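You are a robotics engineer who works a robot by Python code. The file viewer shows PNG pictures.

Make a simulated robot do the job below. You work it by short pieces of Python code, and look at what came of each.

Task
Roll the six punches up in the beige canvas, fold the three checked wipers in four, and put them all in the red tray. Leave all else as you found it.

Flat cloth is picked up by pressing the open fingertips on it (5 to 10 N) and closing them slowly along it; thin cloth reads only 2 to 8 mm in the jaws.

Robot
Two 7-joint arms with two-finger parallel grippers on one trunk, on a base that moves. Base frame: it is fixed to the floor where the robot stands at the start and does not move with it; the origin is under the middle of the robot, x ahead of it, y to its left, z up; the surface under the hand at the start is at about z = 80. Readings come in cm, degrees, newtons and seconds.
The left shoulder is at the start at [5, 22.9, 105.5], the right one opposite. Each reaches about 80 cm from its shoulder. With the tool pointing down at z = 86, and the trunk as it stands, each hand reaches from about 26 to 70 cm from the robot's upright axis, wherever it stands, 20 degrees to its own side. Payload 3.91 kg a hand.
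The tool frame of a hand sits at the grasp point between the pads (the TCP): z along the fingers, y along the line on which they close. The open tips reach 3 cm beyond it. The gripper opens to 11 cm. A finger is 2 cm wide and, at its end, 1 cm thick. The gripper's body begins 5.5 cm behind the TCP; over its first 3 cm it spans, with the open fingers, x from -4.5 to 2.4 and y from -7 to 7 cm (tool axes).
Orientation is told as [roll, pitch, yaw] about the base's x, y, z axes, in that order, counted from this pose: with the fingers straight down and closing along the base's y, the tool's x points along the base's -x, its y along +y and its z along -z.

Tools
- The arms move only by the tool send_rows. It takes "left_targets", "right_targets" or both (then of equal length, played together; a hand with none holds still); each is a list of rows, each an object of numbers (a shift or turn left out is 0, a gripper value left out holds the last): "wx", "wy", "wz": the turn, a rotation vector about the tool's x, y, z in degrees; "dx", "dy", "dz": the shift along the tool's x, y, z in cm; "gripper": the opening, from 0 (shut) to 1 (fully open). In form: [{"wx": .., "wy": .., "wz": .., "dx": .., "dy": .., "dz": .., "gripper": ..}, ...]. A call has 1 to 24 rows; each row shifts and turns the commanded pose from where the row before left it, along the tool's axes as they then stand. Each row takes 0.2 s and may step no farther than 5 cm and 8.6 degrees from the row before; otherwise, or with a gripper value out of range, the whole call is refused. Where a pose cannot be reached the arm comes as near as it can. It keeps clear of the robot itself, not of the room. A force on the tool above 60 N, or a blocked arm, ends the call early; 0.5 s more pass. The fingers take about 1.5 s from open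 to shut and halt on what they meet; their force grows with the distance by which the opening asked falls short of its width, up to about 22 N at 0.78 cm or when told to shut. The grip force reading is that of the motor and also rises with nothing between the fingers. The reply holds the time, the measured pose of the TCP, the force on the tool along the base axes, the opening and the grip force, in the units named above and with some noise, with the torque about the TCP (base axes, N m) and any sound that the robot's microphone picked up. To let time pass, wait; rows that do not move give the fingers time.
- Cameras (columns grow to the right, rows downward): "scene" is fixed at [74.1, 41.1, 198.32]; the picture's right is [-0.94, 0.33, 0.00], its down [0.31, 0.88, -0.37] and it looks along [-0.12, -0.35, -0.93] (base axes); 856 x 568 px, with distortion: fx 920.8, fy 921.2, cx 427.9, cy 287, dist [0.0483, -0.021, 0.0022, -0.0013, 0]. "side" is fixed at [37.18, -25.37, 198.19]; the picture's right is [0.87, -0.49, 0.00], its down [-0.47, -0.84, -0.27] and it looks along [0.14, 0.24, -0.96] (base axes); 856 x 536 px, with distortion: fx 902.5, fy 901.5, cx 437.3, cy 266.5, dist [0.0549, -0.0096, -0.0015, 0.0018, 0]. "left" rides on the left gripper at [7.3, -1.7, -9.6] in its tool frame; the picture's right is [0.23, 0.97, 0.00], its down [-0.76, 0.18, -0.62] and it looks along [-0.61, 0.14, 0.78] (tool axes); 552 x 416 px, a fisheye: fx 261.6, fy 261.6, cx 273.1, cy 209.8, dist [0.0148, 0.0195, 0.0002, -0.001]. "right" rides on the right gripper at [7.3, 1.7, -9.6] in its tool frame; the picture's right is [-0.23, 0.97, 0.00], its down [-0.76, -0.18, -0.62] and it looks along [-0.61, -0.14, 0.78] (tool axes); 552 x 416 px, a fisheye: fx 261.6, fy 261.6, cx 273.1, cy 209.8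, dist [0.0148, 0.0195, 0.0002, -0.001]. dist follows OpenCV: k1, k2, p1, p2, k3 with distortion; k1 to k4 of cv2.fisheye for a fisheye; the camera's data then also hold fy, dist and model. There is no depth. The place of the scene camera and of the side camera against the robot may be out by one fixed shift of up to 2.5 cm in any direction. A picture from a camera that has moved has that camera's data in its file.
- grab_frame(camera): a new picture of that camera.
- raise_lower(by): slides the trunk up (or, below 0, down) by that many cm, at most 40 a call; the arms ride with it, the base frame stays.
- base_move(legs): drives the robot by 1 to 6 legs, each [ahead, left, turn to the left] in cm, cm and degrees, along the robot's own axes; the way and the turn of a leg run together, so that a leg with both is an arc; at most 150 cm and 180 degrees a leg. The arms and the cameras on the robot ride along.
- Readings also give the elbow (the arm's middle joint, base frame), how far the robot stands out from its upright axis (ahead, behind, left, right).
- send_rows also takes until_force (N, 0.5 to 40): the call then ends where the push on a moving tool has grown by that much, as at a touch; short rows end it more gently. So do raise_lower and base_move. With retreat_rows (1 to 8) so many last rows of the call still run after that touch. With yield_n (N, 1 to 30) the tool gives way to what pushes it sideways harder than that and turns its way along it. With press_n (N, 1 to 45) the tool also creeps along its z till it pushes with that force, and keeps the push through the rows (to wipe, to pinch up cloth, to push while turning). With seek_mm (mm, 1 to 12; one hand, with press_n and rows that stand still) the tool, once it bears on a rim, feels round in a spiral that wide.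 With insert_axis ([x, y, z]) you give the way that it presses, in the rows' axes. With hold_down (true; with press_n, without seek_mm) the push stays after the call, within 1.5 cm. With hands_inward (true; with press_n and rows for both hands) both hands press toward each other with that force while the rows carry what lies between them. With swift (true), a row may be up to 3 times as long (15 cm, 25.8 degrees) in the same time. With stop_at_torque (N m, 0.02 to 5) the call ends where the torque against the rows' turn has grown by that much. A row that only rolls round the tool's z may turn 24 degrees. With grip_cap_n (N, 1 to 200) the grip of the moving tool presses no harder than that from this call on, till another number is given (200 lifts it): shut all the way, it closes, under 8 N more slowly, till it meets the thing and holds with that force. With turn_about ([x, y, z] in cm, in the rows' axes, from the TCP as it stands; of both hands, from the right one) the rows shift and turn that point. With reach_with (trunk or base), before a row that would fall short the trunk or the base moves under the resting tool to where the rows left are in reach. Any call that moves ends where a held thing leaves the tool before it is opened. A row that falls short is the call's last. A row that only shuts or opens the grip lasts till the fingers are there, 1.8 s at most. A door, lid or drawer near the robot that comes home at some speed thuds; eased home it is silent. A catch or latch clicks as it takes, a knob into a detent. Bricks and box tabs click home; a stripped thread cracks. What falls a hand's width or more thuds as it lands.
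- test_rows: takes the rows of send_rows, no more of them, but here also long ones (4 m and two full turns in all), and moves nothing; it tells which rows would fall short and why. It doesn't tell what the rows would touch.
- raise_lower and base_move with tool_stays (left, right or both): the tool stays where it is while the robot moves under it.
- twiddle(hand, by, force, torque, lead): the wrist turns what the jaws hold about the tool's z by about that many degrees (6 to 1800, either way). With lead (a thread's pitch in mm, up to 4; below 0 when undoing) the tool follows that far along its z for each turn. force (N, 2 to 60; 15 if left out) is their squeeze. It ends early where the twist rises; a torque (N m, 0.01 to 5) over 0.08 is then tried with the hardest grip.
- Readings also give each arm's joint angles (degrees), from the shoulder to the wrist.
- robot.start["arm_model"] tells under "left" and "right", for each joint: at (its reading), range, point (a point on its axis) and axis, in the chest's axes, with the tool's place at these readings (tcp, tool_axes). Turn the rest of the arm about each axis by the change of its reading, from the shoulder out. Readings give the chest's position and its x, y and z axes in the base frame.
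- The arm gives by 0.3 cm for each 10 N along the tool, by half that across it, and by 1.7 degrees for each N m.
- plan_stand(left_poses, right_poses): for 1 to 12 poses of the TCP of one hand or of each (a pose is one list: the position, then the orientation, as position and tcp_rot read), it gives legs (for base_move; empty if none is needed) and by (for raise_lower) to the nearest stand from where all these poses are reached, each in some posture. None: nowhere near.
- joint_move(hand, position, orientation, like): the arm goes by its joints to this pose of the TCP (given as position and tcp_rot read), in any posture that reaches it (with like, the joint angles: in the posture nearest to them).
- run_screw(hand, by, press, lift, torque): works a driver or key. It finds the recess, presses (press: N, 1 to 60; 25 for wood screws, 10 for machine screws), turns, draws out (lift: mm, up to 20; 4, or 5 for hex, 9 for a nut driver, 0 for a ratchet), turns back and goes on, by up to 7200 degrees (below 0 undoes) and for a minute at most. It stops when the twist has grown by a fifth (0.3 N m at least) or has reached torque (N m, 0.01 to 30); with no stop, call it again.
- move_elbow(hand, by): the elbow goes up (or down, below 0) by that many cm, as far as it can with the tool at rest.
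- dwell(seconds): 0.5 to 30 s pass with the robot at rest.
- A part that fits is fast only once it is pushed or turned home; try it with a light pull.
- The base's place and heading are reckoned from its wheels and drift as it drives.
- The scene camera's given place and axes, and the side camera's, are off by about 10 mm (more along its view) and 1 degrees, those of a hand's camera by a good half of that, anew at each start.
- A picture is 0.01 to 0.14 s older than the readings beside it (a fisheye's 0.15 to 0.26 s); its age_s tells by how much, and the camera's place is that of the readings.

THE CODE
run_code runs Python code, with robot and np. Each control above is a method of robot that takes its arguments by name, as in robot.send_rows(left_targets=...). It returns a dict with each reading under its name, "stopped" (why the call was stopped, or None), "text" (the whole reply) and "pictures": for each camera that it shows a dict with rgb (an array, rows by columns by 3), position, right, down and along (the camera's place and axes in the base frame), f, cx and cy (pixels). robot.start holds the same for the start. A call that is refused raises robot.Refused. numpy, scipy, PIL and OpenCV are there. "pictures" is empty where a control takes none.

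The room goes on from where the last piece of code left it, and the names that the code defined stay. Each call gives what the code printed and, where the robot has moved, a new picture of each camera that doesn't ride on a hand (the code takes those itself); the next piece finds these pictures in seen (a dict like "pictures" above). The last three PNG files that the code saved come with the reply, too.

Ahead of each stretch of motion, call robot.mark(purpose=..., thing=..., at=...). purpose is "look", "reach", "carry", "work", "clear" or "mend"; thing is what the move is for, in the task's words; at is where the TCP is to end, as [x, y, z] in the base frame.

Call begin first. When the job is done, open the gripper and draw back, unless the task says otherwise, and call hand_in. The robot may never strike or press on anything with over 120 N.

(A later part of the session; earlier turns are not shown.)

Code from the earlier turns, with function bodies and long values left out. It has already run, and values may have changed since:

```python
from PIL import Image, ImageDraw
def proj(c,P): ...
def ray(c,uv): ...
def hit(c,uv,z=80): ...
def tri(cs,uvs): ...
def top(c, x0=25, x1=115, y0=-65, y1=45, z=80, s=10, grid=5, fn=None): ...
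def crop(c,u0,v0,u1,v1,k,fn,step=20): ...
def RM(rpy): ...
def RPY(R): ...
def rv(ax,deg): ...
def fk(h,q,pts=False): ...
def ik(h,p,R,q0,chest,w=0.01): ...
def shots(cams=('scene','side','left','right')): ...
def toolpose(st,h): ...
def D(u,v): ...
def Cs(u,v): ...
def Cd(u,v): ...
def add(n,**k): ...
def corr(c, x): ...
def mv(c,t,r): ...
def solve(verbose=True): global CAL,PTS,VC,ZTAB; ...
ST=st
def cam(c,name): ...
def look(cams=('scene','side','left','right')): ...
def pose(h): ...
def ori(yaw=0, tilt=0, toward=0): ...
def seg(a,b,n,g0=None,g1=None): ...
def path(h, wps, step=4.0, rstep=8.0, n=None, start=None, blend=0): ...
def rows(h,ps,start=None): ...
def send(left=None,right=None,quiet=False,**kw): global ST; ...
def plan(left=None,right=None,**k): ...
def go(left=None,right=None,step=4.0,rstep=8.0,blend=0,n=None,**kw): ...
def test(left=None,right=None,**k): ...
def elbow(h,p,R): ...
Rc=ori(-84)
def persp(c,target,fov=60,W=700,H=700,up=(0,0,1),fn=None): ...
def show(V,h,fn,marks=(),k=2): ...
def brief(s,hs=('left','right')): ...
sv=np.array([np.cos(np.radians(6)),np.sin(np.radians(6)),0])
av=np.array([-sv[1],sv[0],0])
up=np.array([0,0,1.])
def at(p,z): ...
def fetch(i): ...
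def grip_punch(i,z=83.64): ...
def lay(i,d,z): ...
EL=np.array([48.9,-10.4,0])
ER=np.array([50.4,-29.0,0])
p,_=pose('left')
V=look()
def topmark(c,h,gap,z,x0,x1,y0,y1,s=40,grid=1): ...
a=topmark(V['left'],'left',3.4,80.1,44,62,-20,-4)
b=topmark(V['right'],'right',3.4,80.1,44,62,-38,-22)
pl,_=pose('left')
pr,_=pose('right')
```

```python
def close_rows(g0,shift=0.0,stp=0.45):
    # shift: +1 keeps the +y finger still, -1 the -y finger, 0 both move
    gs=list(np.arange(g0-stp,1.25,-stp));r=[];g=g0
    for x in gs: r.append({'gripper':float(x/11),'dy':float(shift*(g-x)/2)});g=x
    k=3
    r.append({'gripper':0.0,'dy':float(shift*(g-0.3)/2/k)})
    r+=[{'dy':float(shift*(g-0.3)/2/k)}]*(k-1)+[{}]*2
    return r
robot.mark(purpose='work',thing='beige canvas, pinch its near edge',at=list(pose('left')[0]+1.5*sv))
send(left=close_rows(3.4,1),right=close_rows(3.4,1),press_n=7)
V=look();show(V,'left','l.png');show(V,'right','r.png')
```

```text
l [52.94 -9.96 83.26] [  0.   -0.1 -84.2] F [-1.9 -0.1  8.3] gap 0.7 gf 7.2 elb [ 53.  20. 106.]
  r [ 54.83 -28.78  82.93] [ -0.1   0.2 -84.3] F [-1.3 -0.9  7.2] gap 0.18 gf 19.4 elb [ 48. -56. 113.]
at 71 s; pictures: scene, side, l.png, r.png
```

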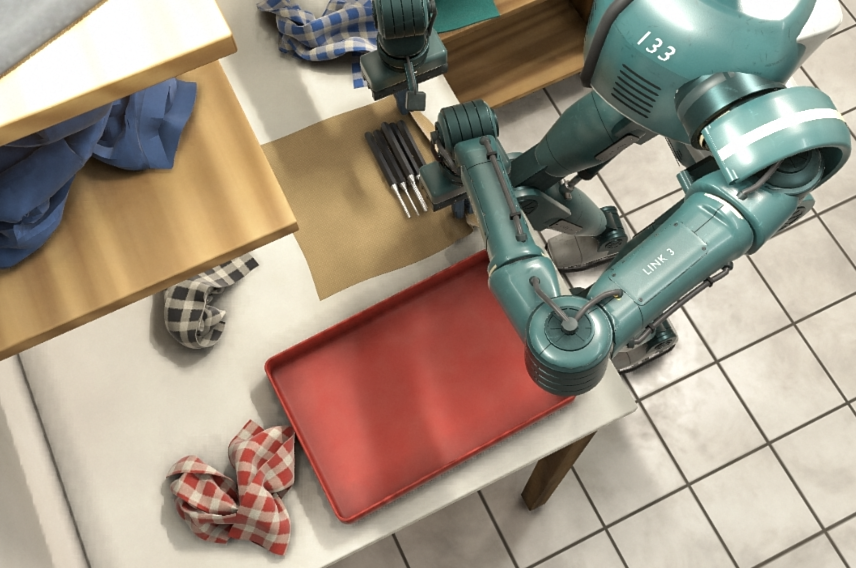

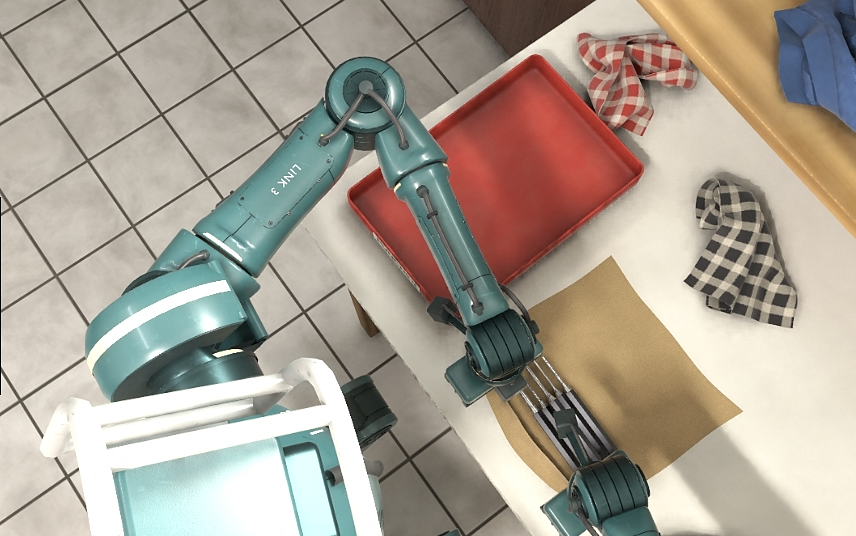

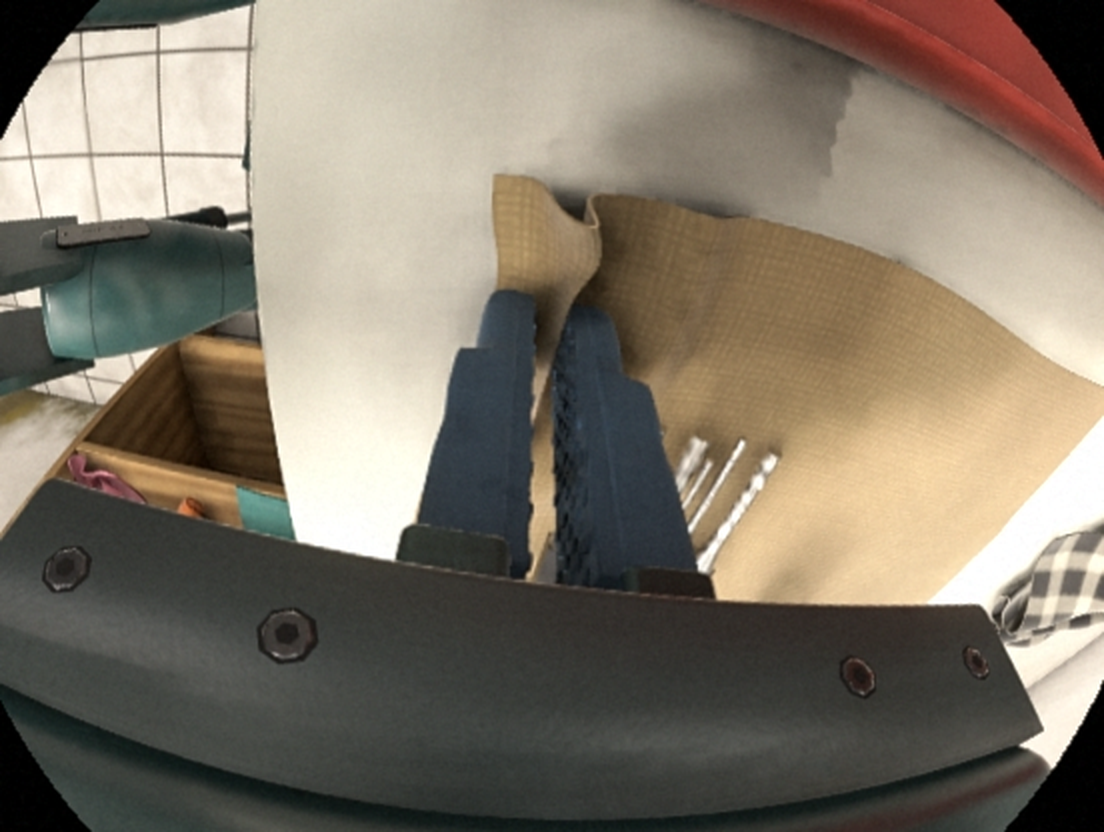

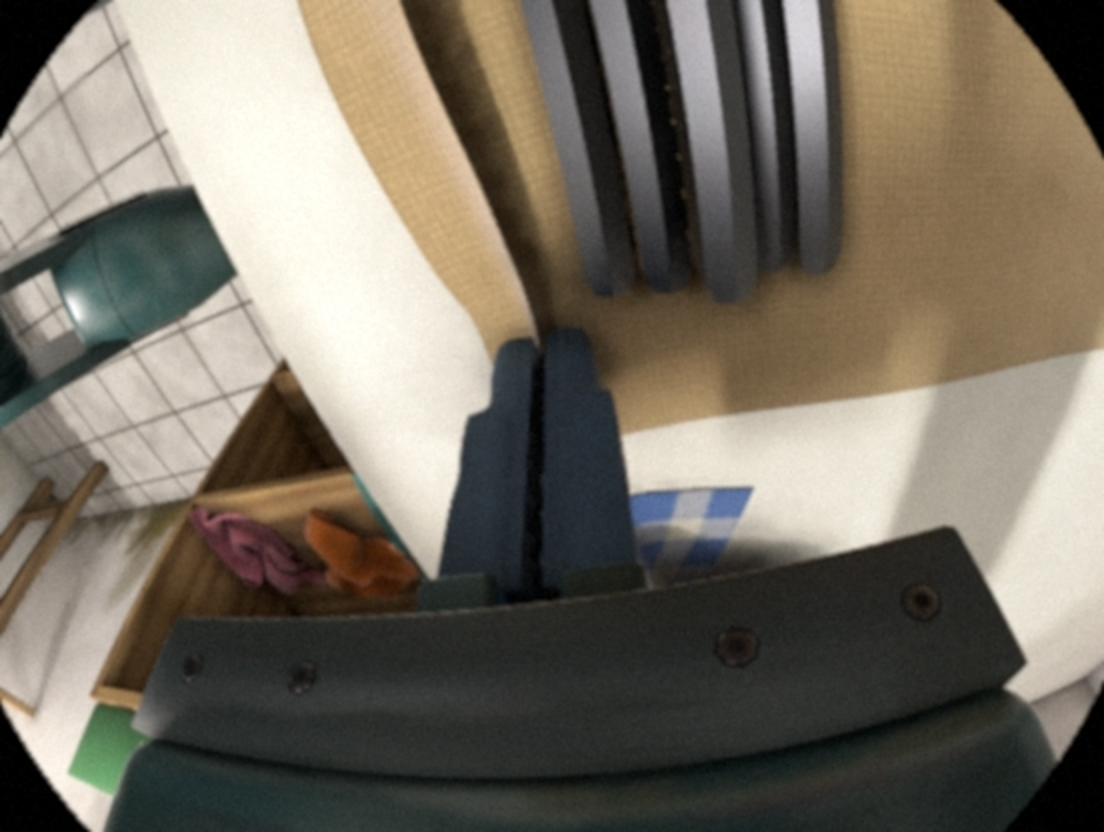

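```python
send(left=[{'gripper':0.0}],right=[{'gripper':0.0}])
O={'left':np.array([55.45,-9.7,80.28]),'right':np.array([56.95,-28.55,79.97])}
def tipw(h,s,z,tilt=0,a=0,gap=None,yaw=-84):
    # tip position along the rolling direction; tilt>0: the hand leans ahead, fingers point back
    R=ori(yaw,tilt,186); t=O[h]+s*sv+z*up+a*av
    return (t-3*R[:,2],R,gap)
robot.mark(purpose='work',thing='roll the beige canvas over the punches',at=list(tipw('left',6.4,3.2,35)[0]))
pts=[(-1.9,1.3,0),(-0.7,2.6,0),(0.6,3.9,0),(1.9,5.1,0)]
go(left=[tipw('left',*p) for p in pts],right=[tipw('right',*p) for p in pts],step=0.7)
V=look();show(V,'left','l.png');show(V,'right','r.png')
```

```text
l [52.94 -9.96 83.26] [  0.    0.  -84.2] F [-2.1  0.   8.9] gap 0.7 gf 6.4 elb [ 53.  20. 106.]
  r [ 54.83 -28.78  82.93] [ -0.1   0.2 -84.3] F [-1.2 -0.9  7.1] gap 0.18 gf 19.1 elb [ 48. -56. 113.]
  l [57.44 -9.47 88.08] [ -0.2   0.  -83.9] F [ 0.  -0.5 -0.3] gap 0.18 gf 22.5 elb [ 52.  20. 109.]
  r [ 58.93 -28.36  87.81] [ -0.2   0.2 -83.8] F [ 0.2  0.4 -0.5] gap 0.18 gf 19.9 elb [ 48. -55. 114.]
at 74 s; pictures: scene, side, l.png, r.png
```

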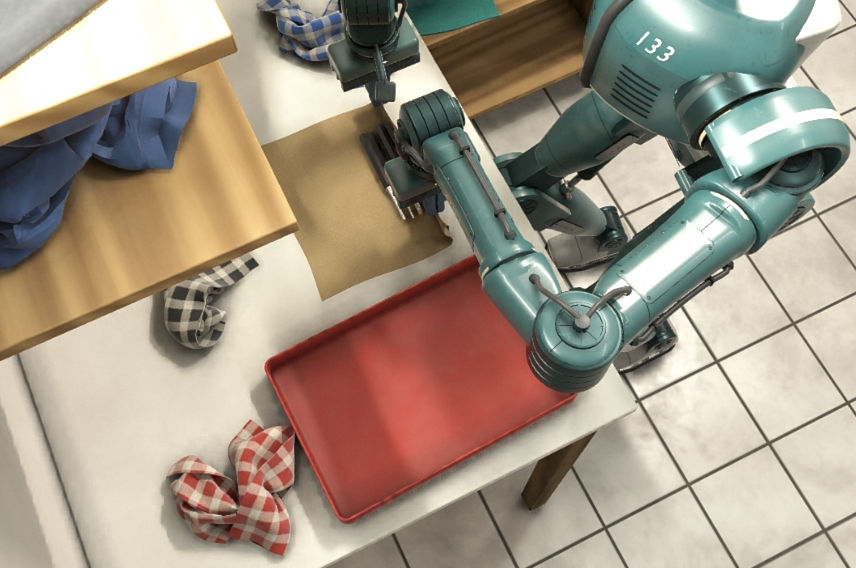

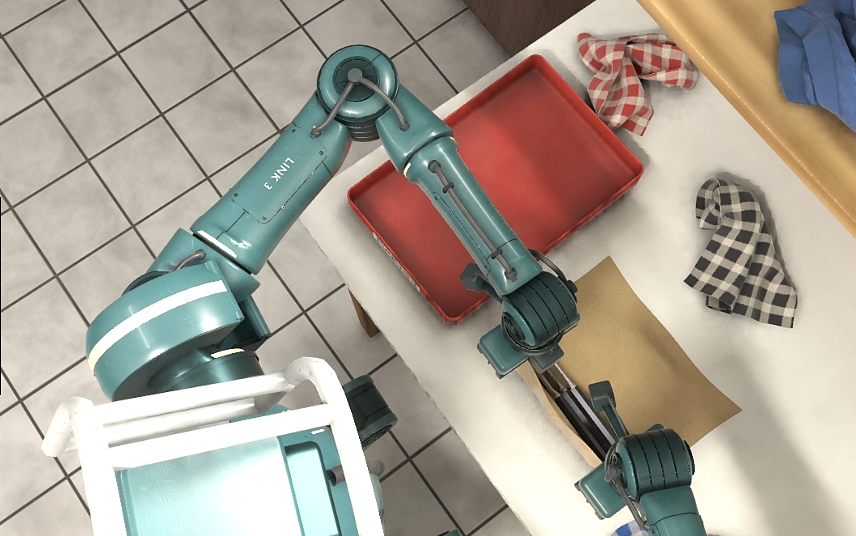

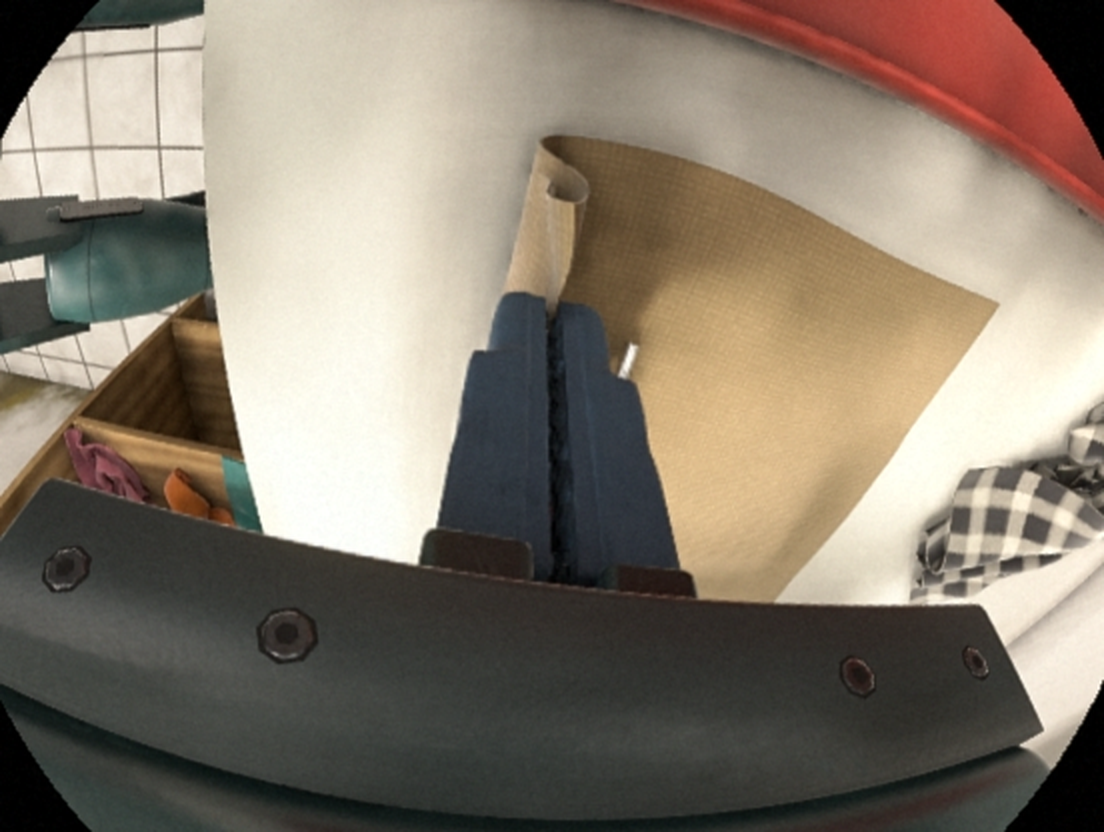

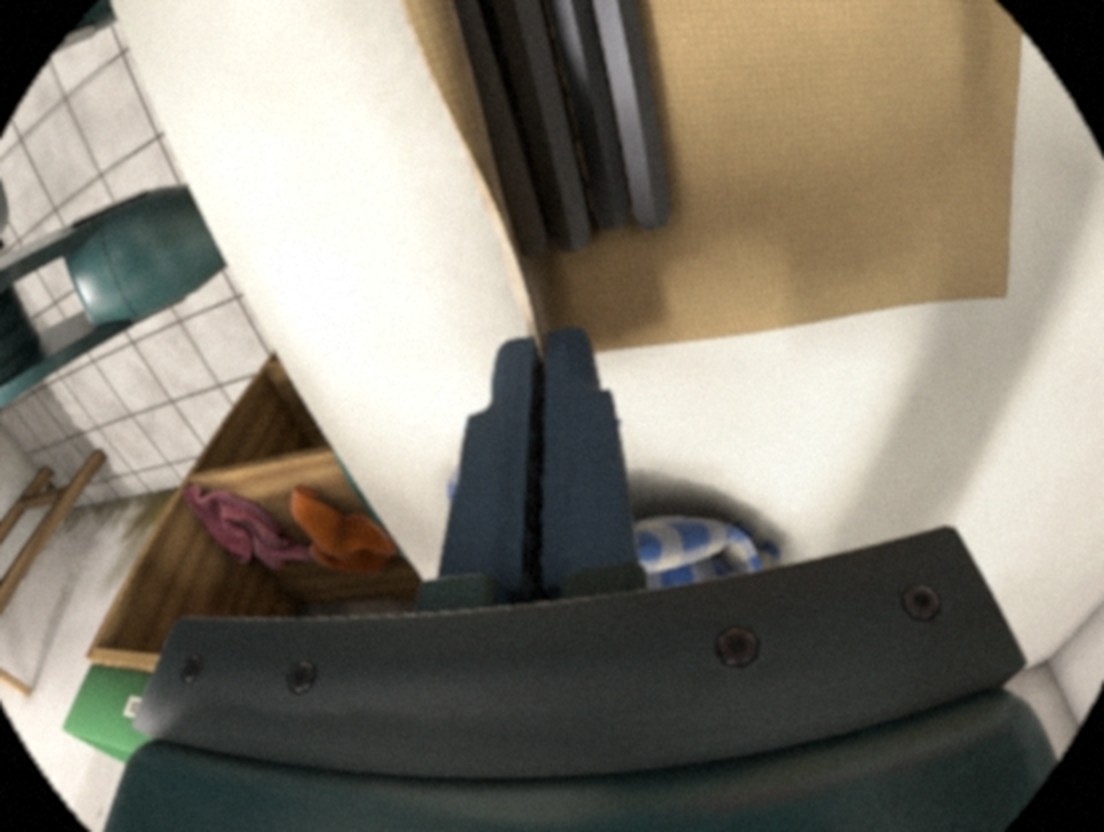

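```python
a=top(V['right'],x0=52,x1=68,y0=-34,y1=-8,z=81.3,s=40,grid=1)
b=top(V['side'],x0=52,x1=68,y0=-34,y1=-8,z=81.3,s=40,grid=1)
Image.fromarray(np.vstack([a,b])).save('a.png')
crop(V['scene'],340,90,470,260,6,'b.png');
```

```text
at 74 s; pictures: a.png, b.png
```

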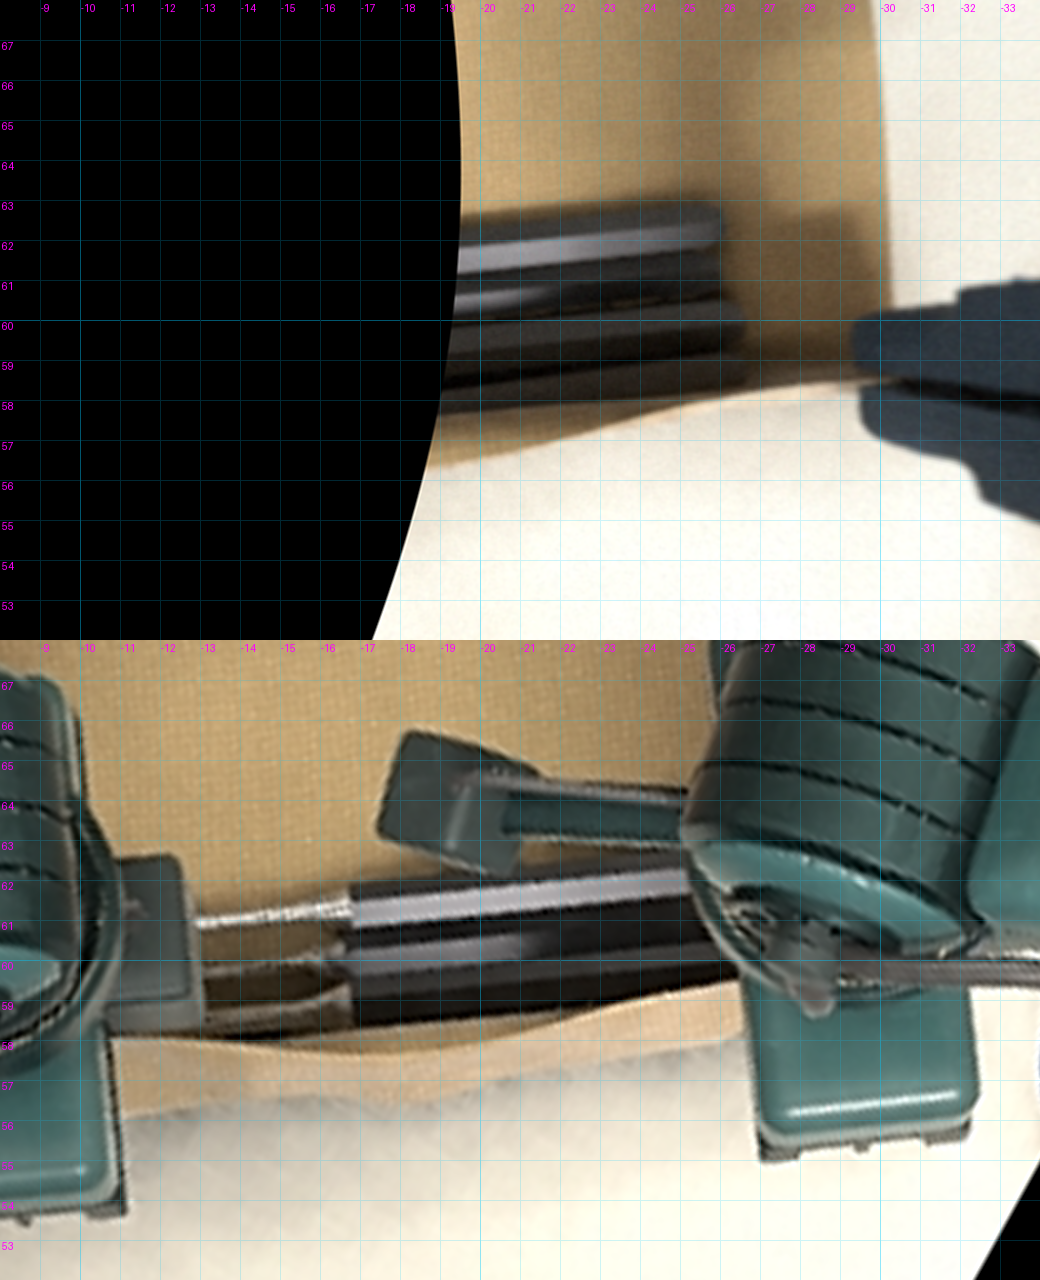

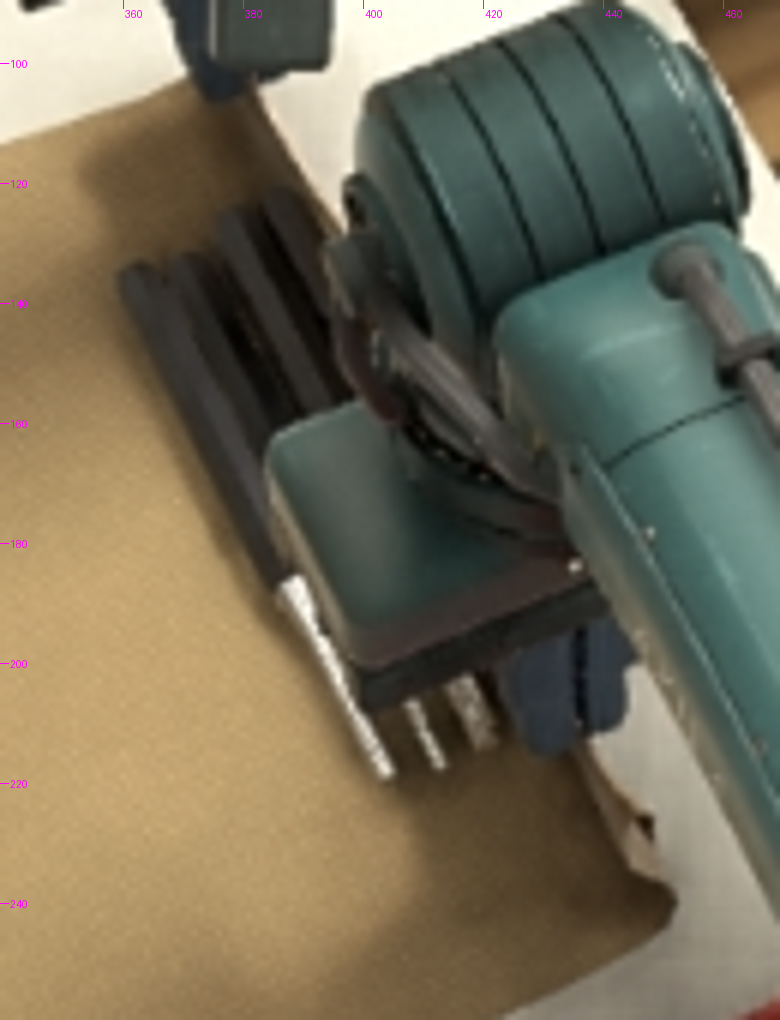

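```python
pts=[(3.1,5.6,6),(4.5,5.2,16),(5.7,4.2,27),(6.5,3.0,38)]
test(left=[tipw('left',*p) for p in pts],right=[tipw('right',*p) for p in pts],step=1.0,rstep=4)
go(left=[tipw('left',*p) for p in pts],right=[tipw('right',*p) for p in pts],step=1.0,rstep=4)
V=look();show(V,'left','l.png');show(V,'right','r.png')
crop(V['side'],480,290,700,536,4.5,'b.png');
```

```text
10 every row is in reach
  l [63.71 -8.76 85.66] [-37.8  -0.2 -83.8] F [ 0.4 -0.4 -0.1] gap 0.18 gf 21.0 elb [ 54.  14. 103.]
  r [ 65.23 -27.71  85.34] [-37.6   0.  -84. ] F [0.7 1.6 0.2] gap 0.18 gf 19.5 elb [ 54. -45. 108.]
at 76 s; pictures: scene, side, l.png, r.png, b.png
```

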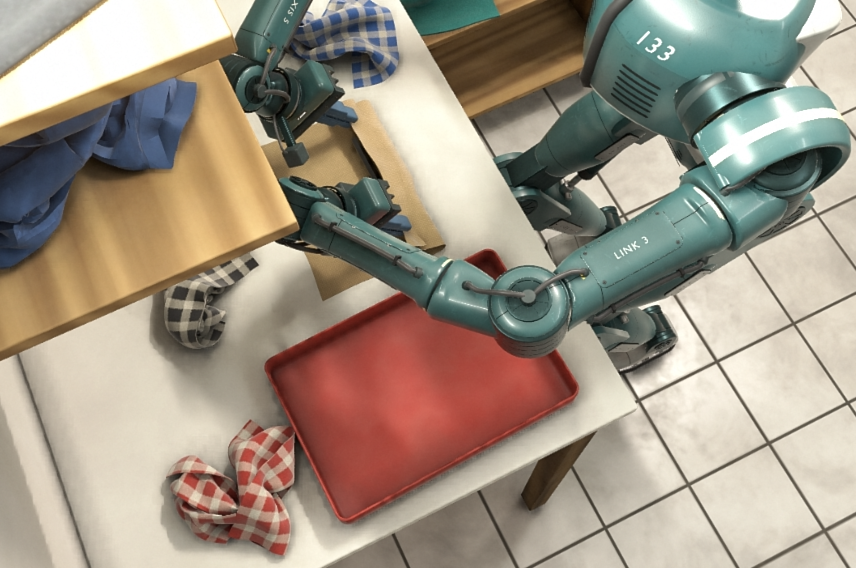

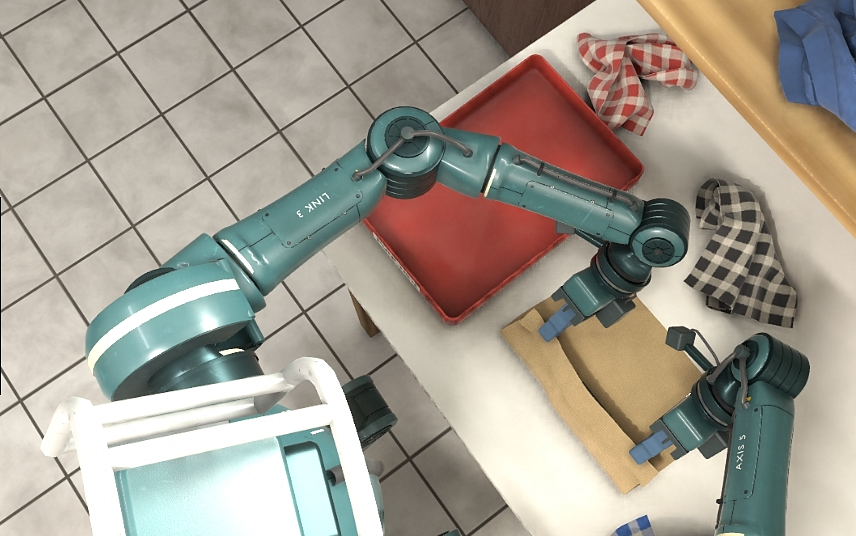

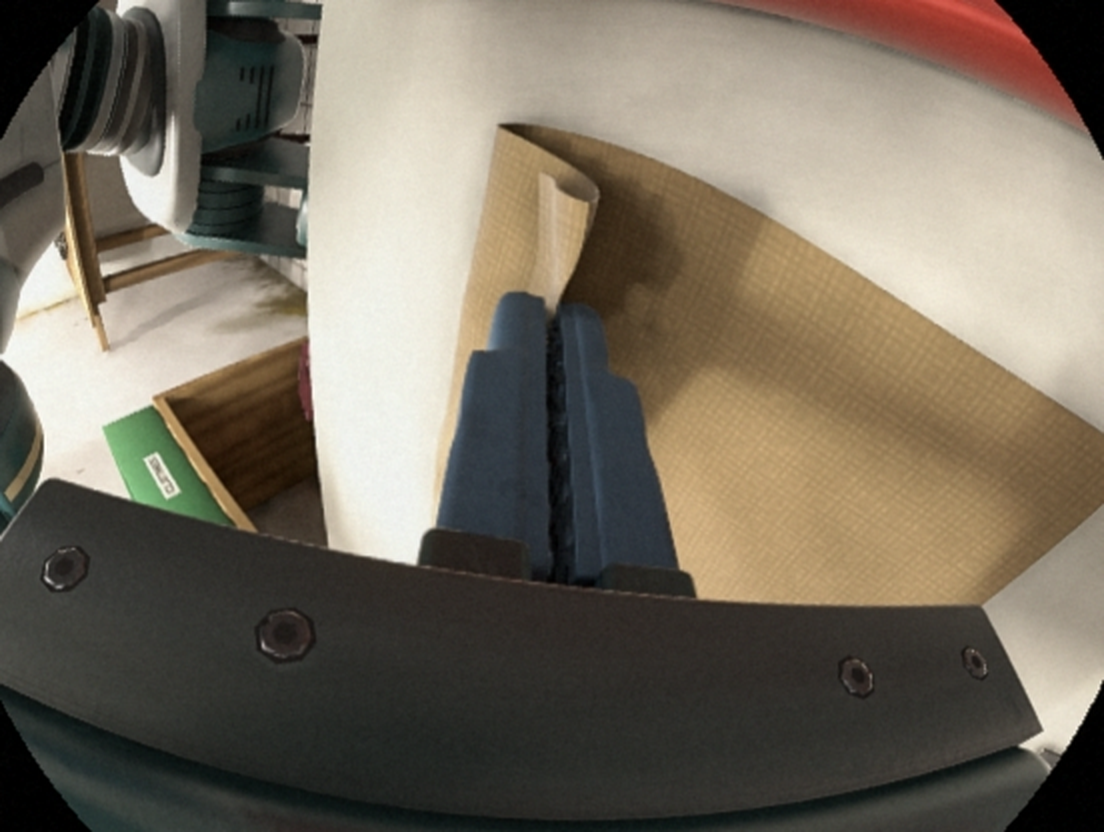

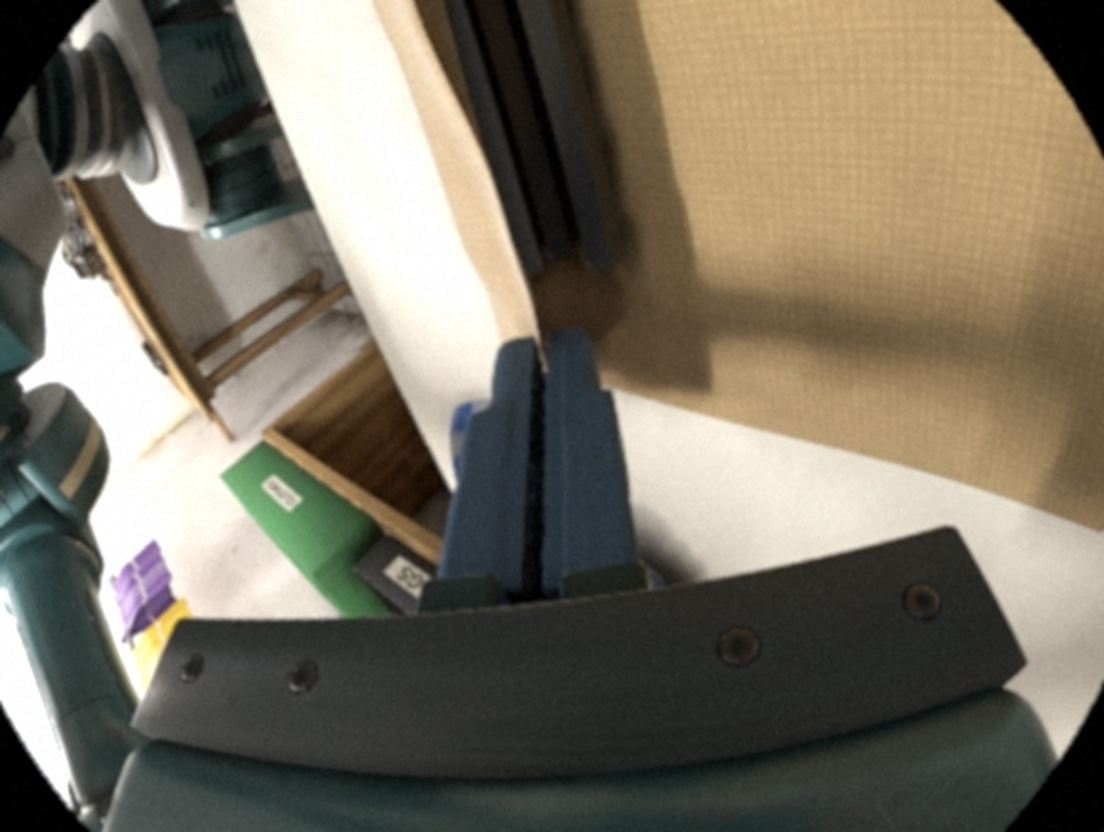

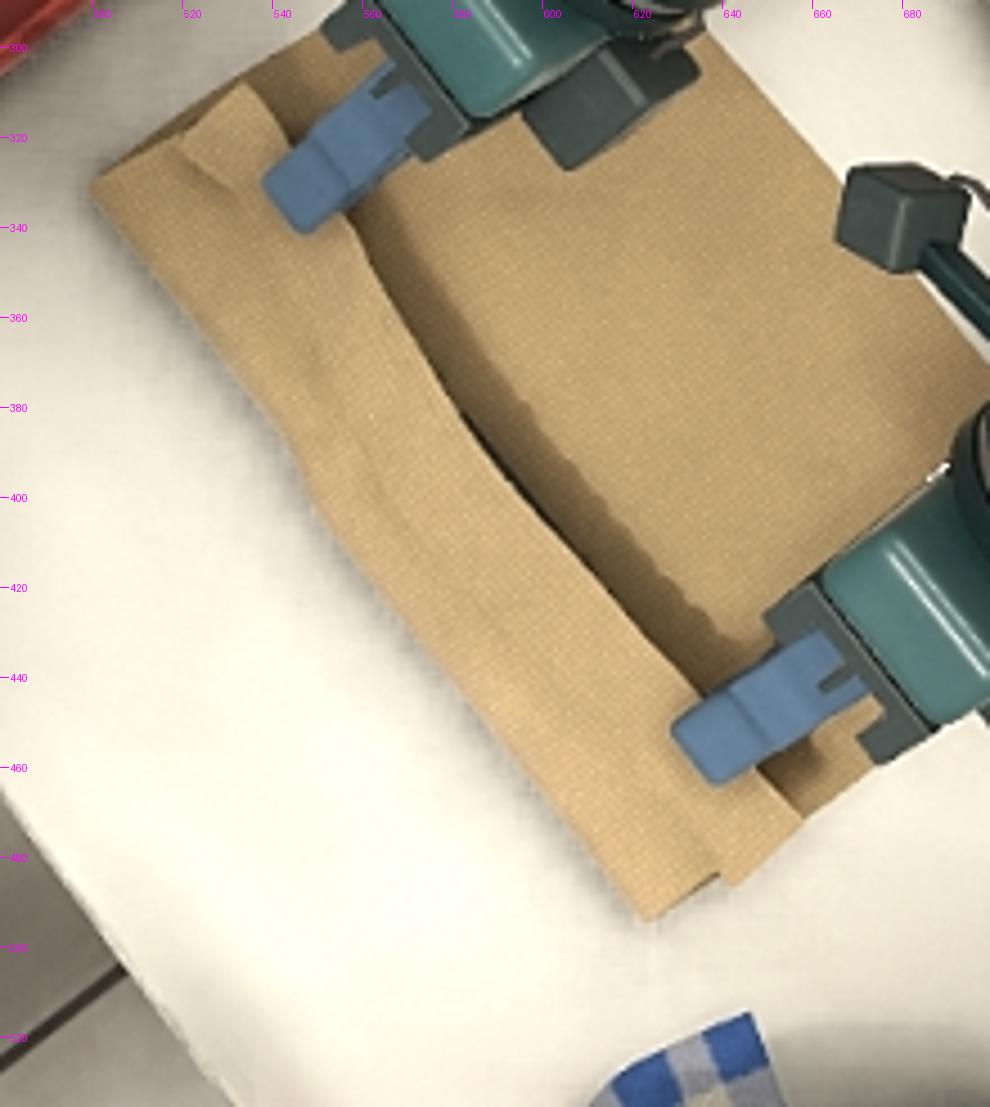

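```python
a=top(V['right'],x0=52,x1=70,y0=-34,y1=-2,z=80.6,s=35,grid=1)
b=top(V['side'],x0=52,x1=70,y0=-34,y1=-2,z=81.3,s=35,grid=1)
Image.fromarray(np.vstack([a,b])).save('a.png')
persp(V['right'],(61.5,-24,81),60,900,700,fn='b.png');
```

```text
at 76 s; pictures: a.png, b.png
```

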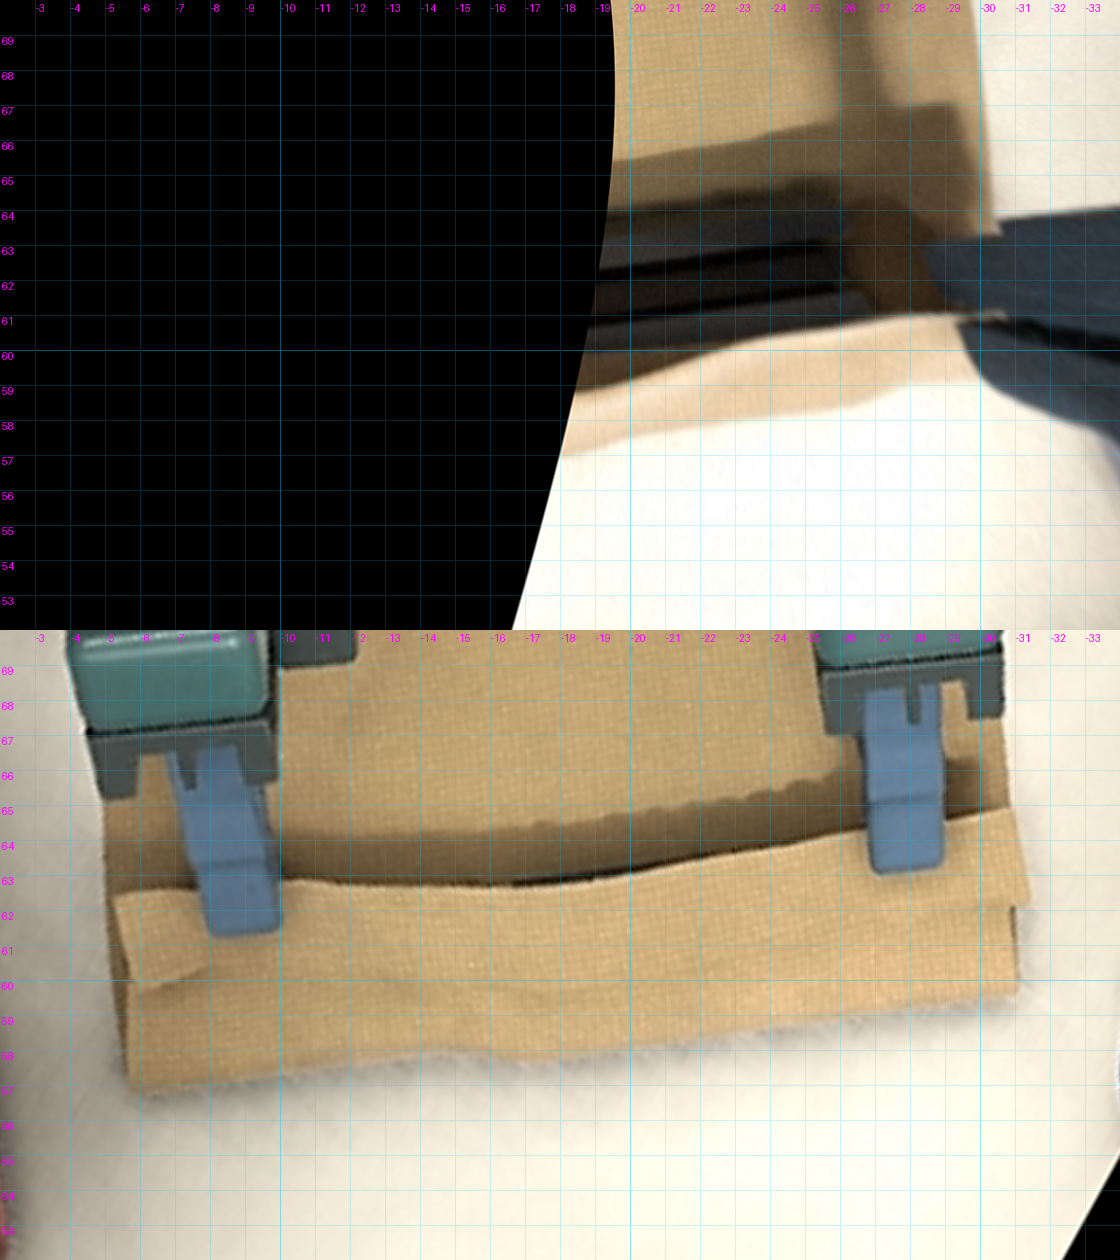

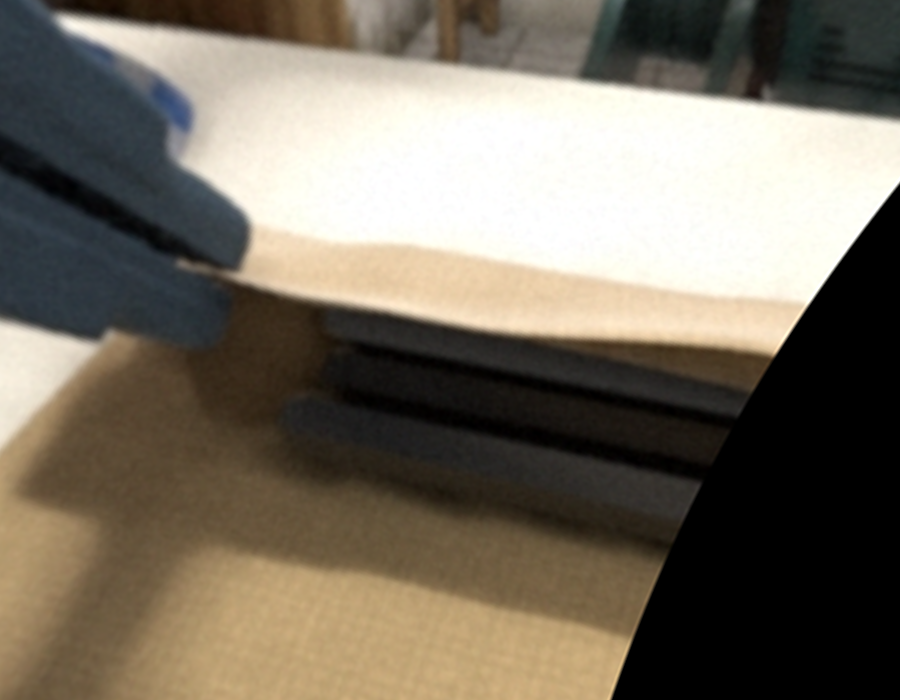

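```python
pts=[(7.3,2.1,42)]
go(left=[tipw('left',*p) for p in pts],right=[tipw('right',*p) for p in pts],step=0.5,rstep=3)
send(left=[{'gripper':2.4/11}],right=[{'gripper':2.4/11}],quiet=True)
V=look();show(V,'left','l0.png')
pts=[(9.3,4.2,42),(11,6.5,30)]
go(left=[tipw('left',*p) for p in pts],right=[tipw('right',*p) for p in pts],step=1.0,rstep=5)
V=look();show(V,'left','l.png');show(V,'right','r.png')
top(V['side'],x0=52,x1=72,y0=-34,y1=-2,z=81.3,s=35,grid=1,fn='a.png');
```

```text
l [64.63 -8.76 84.58] [-42.   0. -84.] F [ 0.4 -0.3 -0.1] gap 0.18 gf 22.1 elb [ 55.  12. 102.]
  r [ 66.15 -27.54  84.29] [-42.2  -0.3 -84.1] F [0.5 2.  0.3] gap 0.18 gf 20.0 elb [ 55. -42. 106.]
  l [68.01 -8.37 89.39] [-30.1   0.2 -84. ] F [ 0.6  0.3 -0.3] gap 2.41 gf 0.1 elb [ 55.  12. 106.]
  r [ 69.47 -27.25  89.08] [-30.    0.1 -84.1] F [0.9 0.9 0.2] gap 2.37 gf 0.1 elb [ 54. -43. 110.]
at 79 s; pictures: scene, side, l.png, r.png, a.png
```

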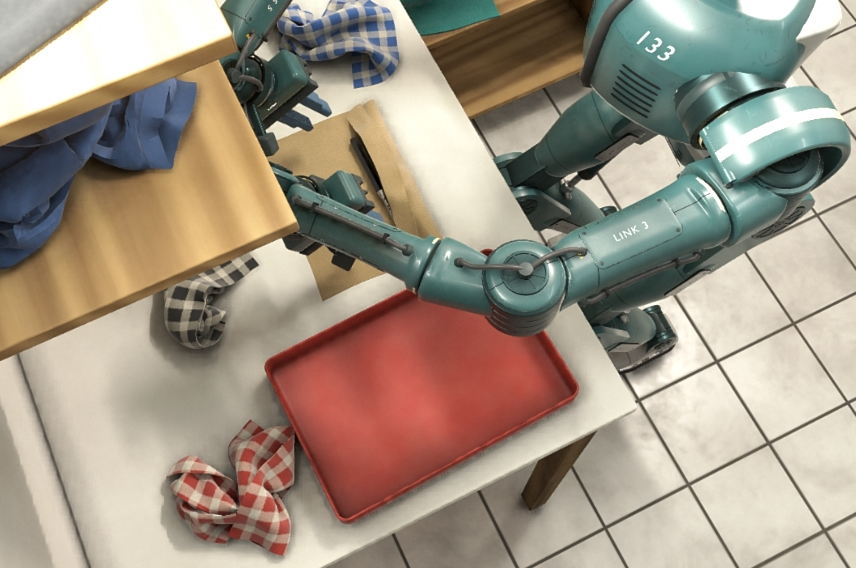

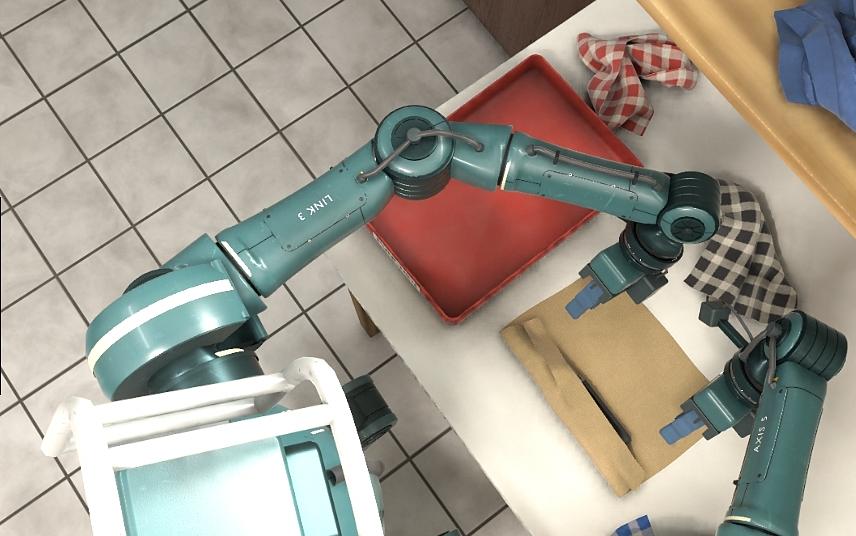

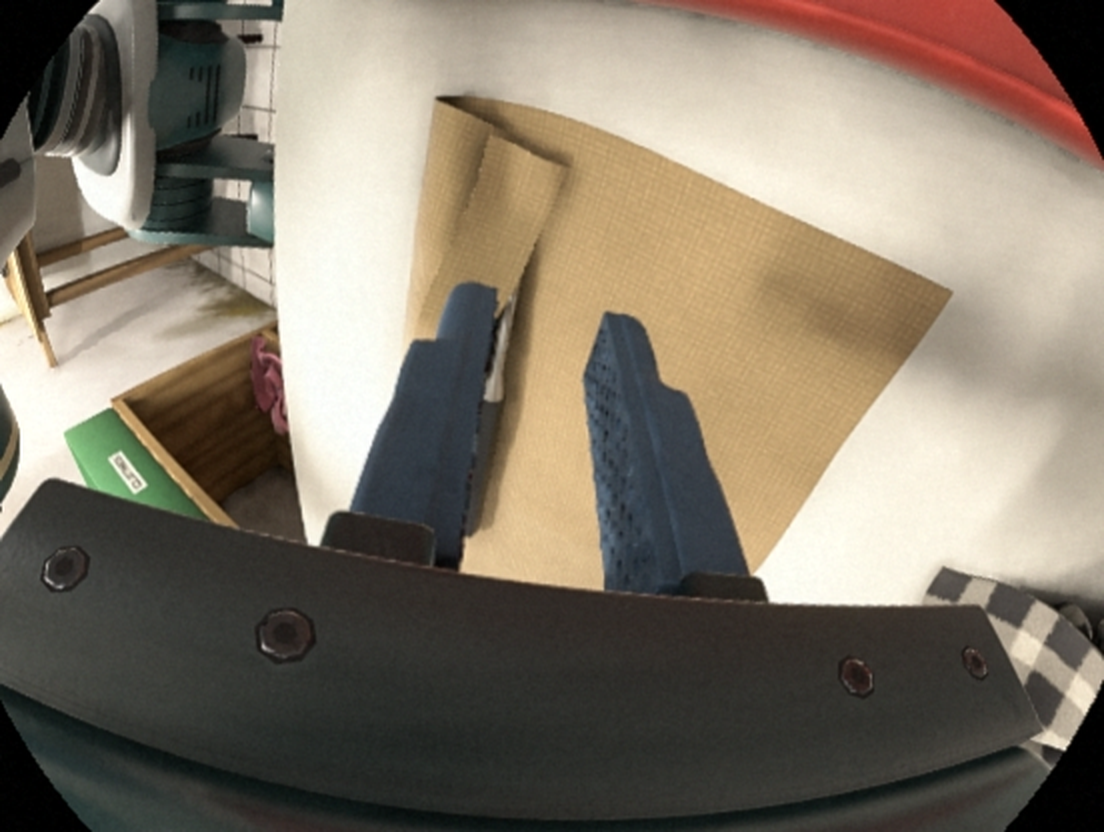

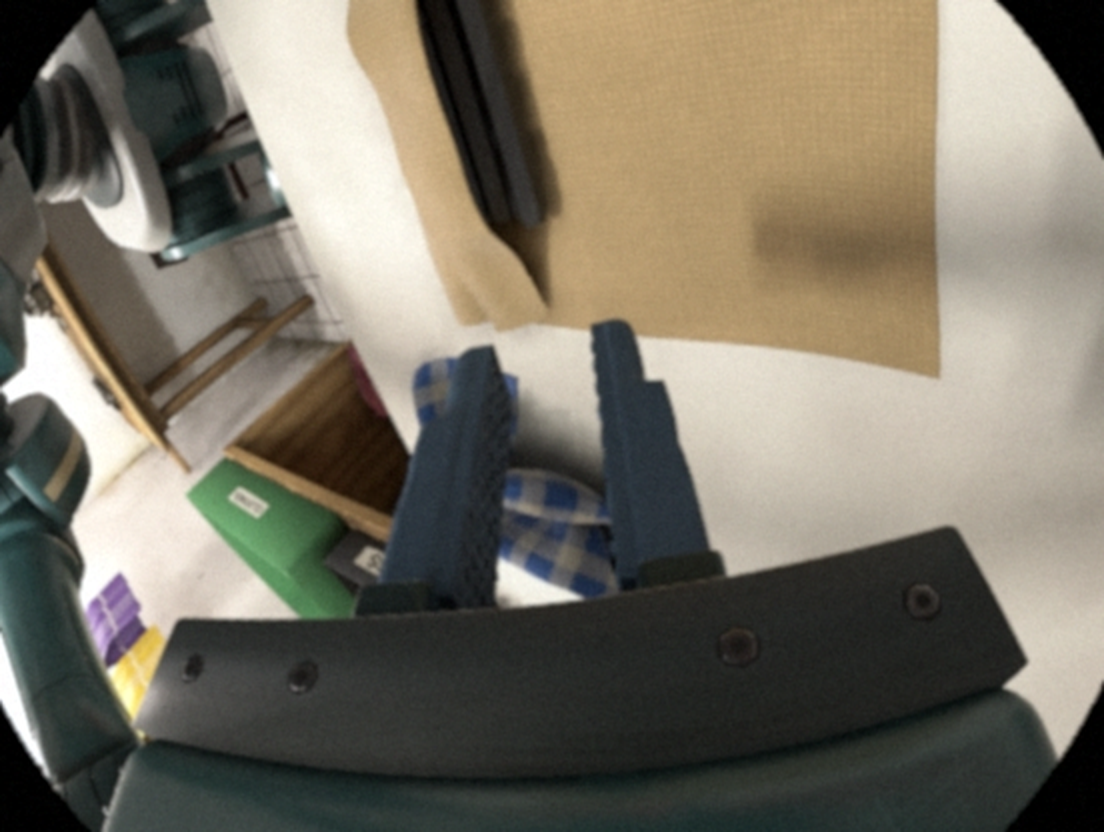

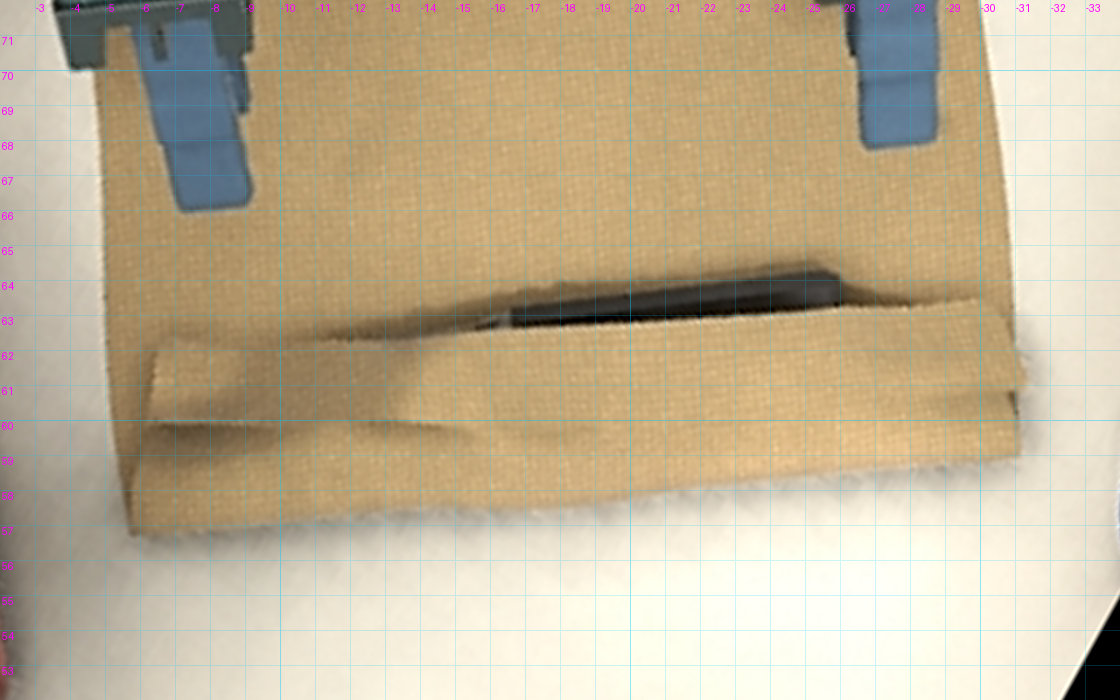

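```python
HL=np.array([61.0,-8.5,0]);HR=np.array([61.7,-28.7,0])
robot.mark(purpose='work',thing='beige canvas, stroke the hem down over the punches',at=list(at(HL+6.5*sv,83.4)))
go(left=[(at(HL+1*sv,87),ori(-84,6,186),0),(at(HL,85.2),Rc)],right=[(at(HR+1*sv,87),ori(-84,6,186),0),(at(HR,85.2),Rc)],step=1.5,rstep=6)
V=look()
a=topmark(V['left'],'left',0,80.6,54,70,-16,0);b=topmark(V['right'],'right',0,80.6,54,70,-36,-20)
Image.fromarray(np.hstack([a,b])).save('a.png');show(V,'left','l.png');show(V,'right','r.png')
```

```text
l [60.99 -8.58 85.21] [ -0.1  -0.2 -84. ] F [ 0.3 -0.1  0. ] gap 0.0 gf 17.1 elb [ 52.  20. 107.]
  r [ 61.65 -28.72  85.24] [ -0.3   0.1 -83.9] F [0.2 0.1 0.1] gap 0.0 gf 17.5 elb [ 49. -54. 114.]
at 81 s; pictures: scene, side, a.png, l.png, r.png
```

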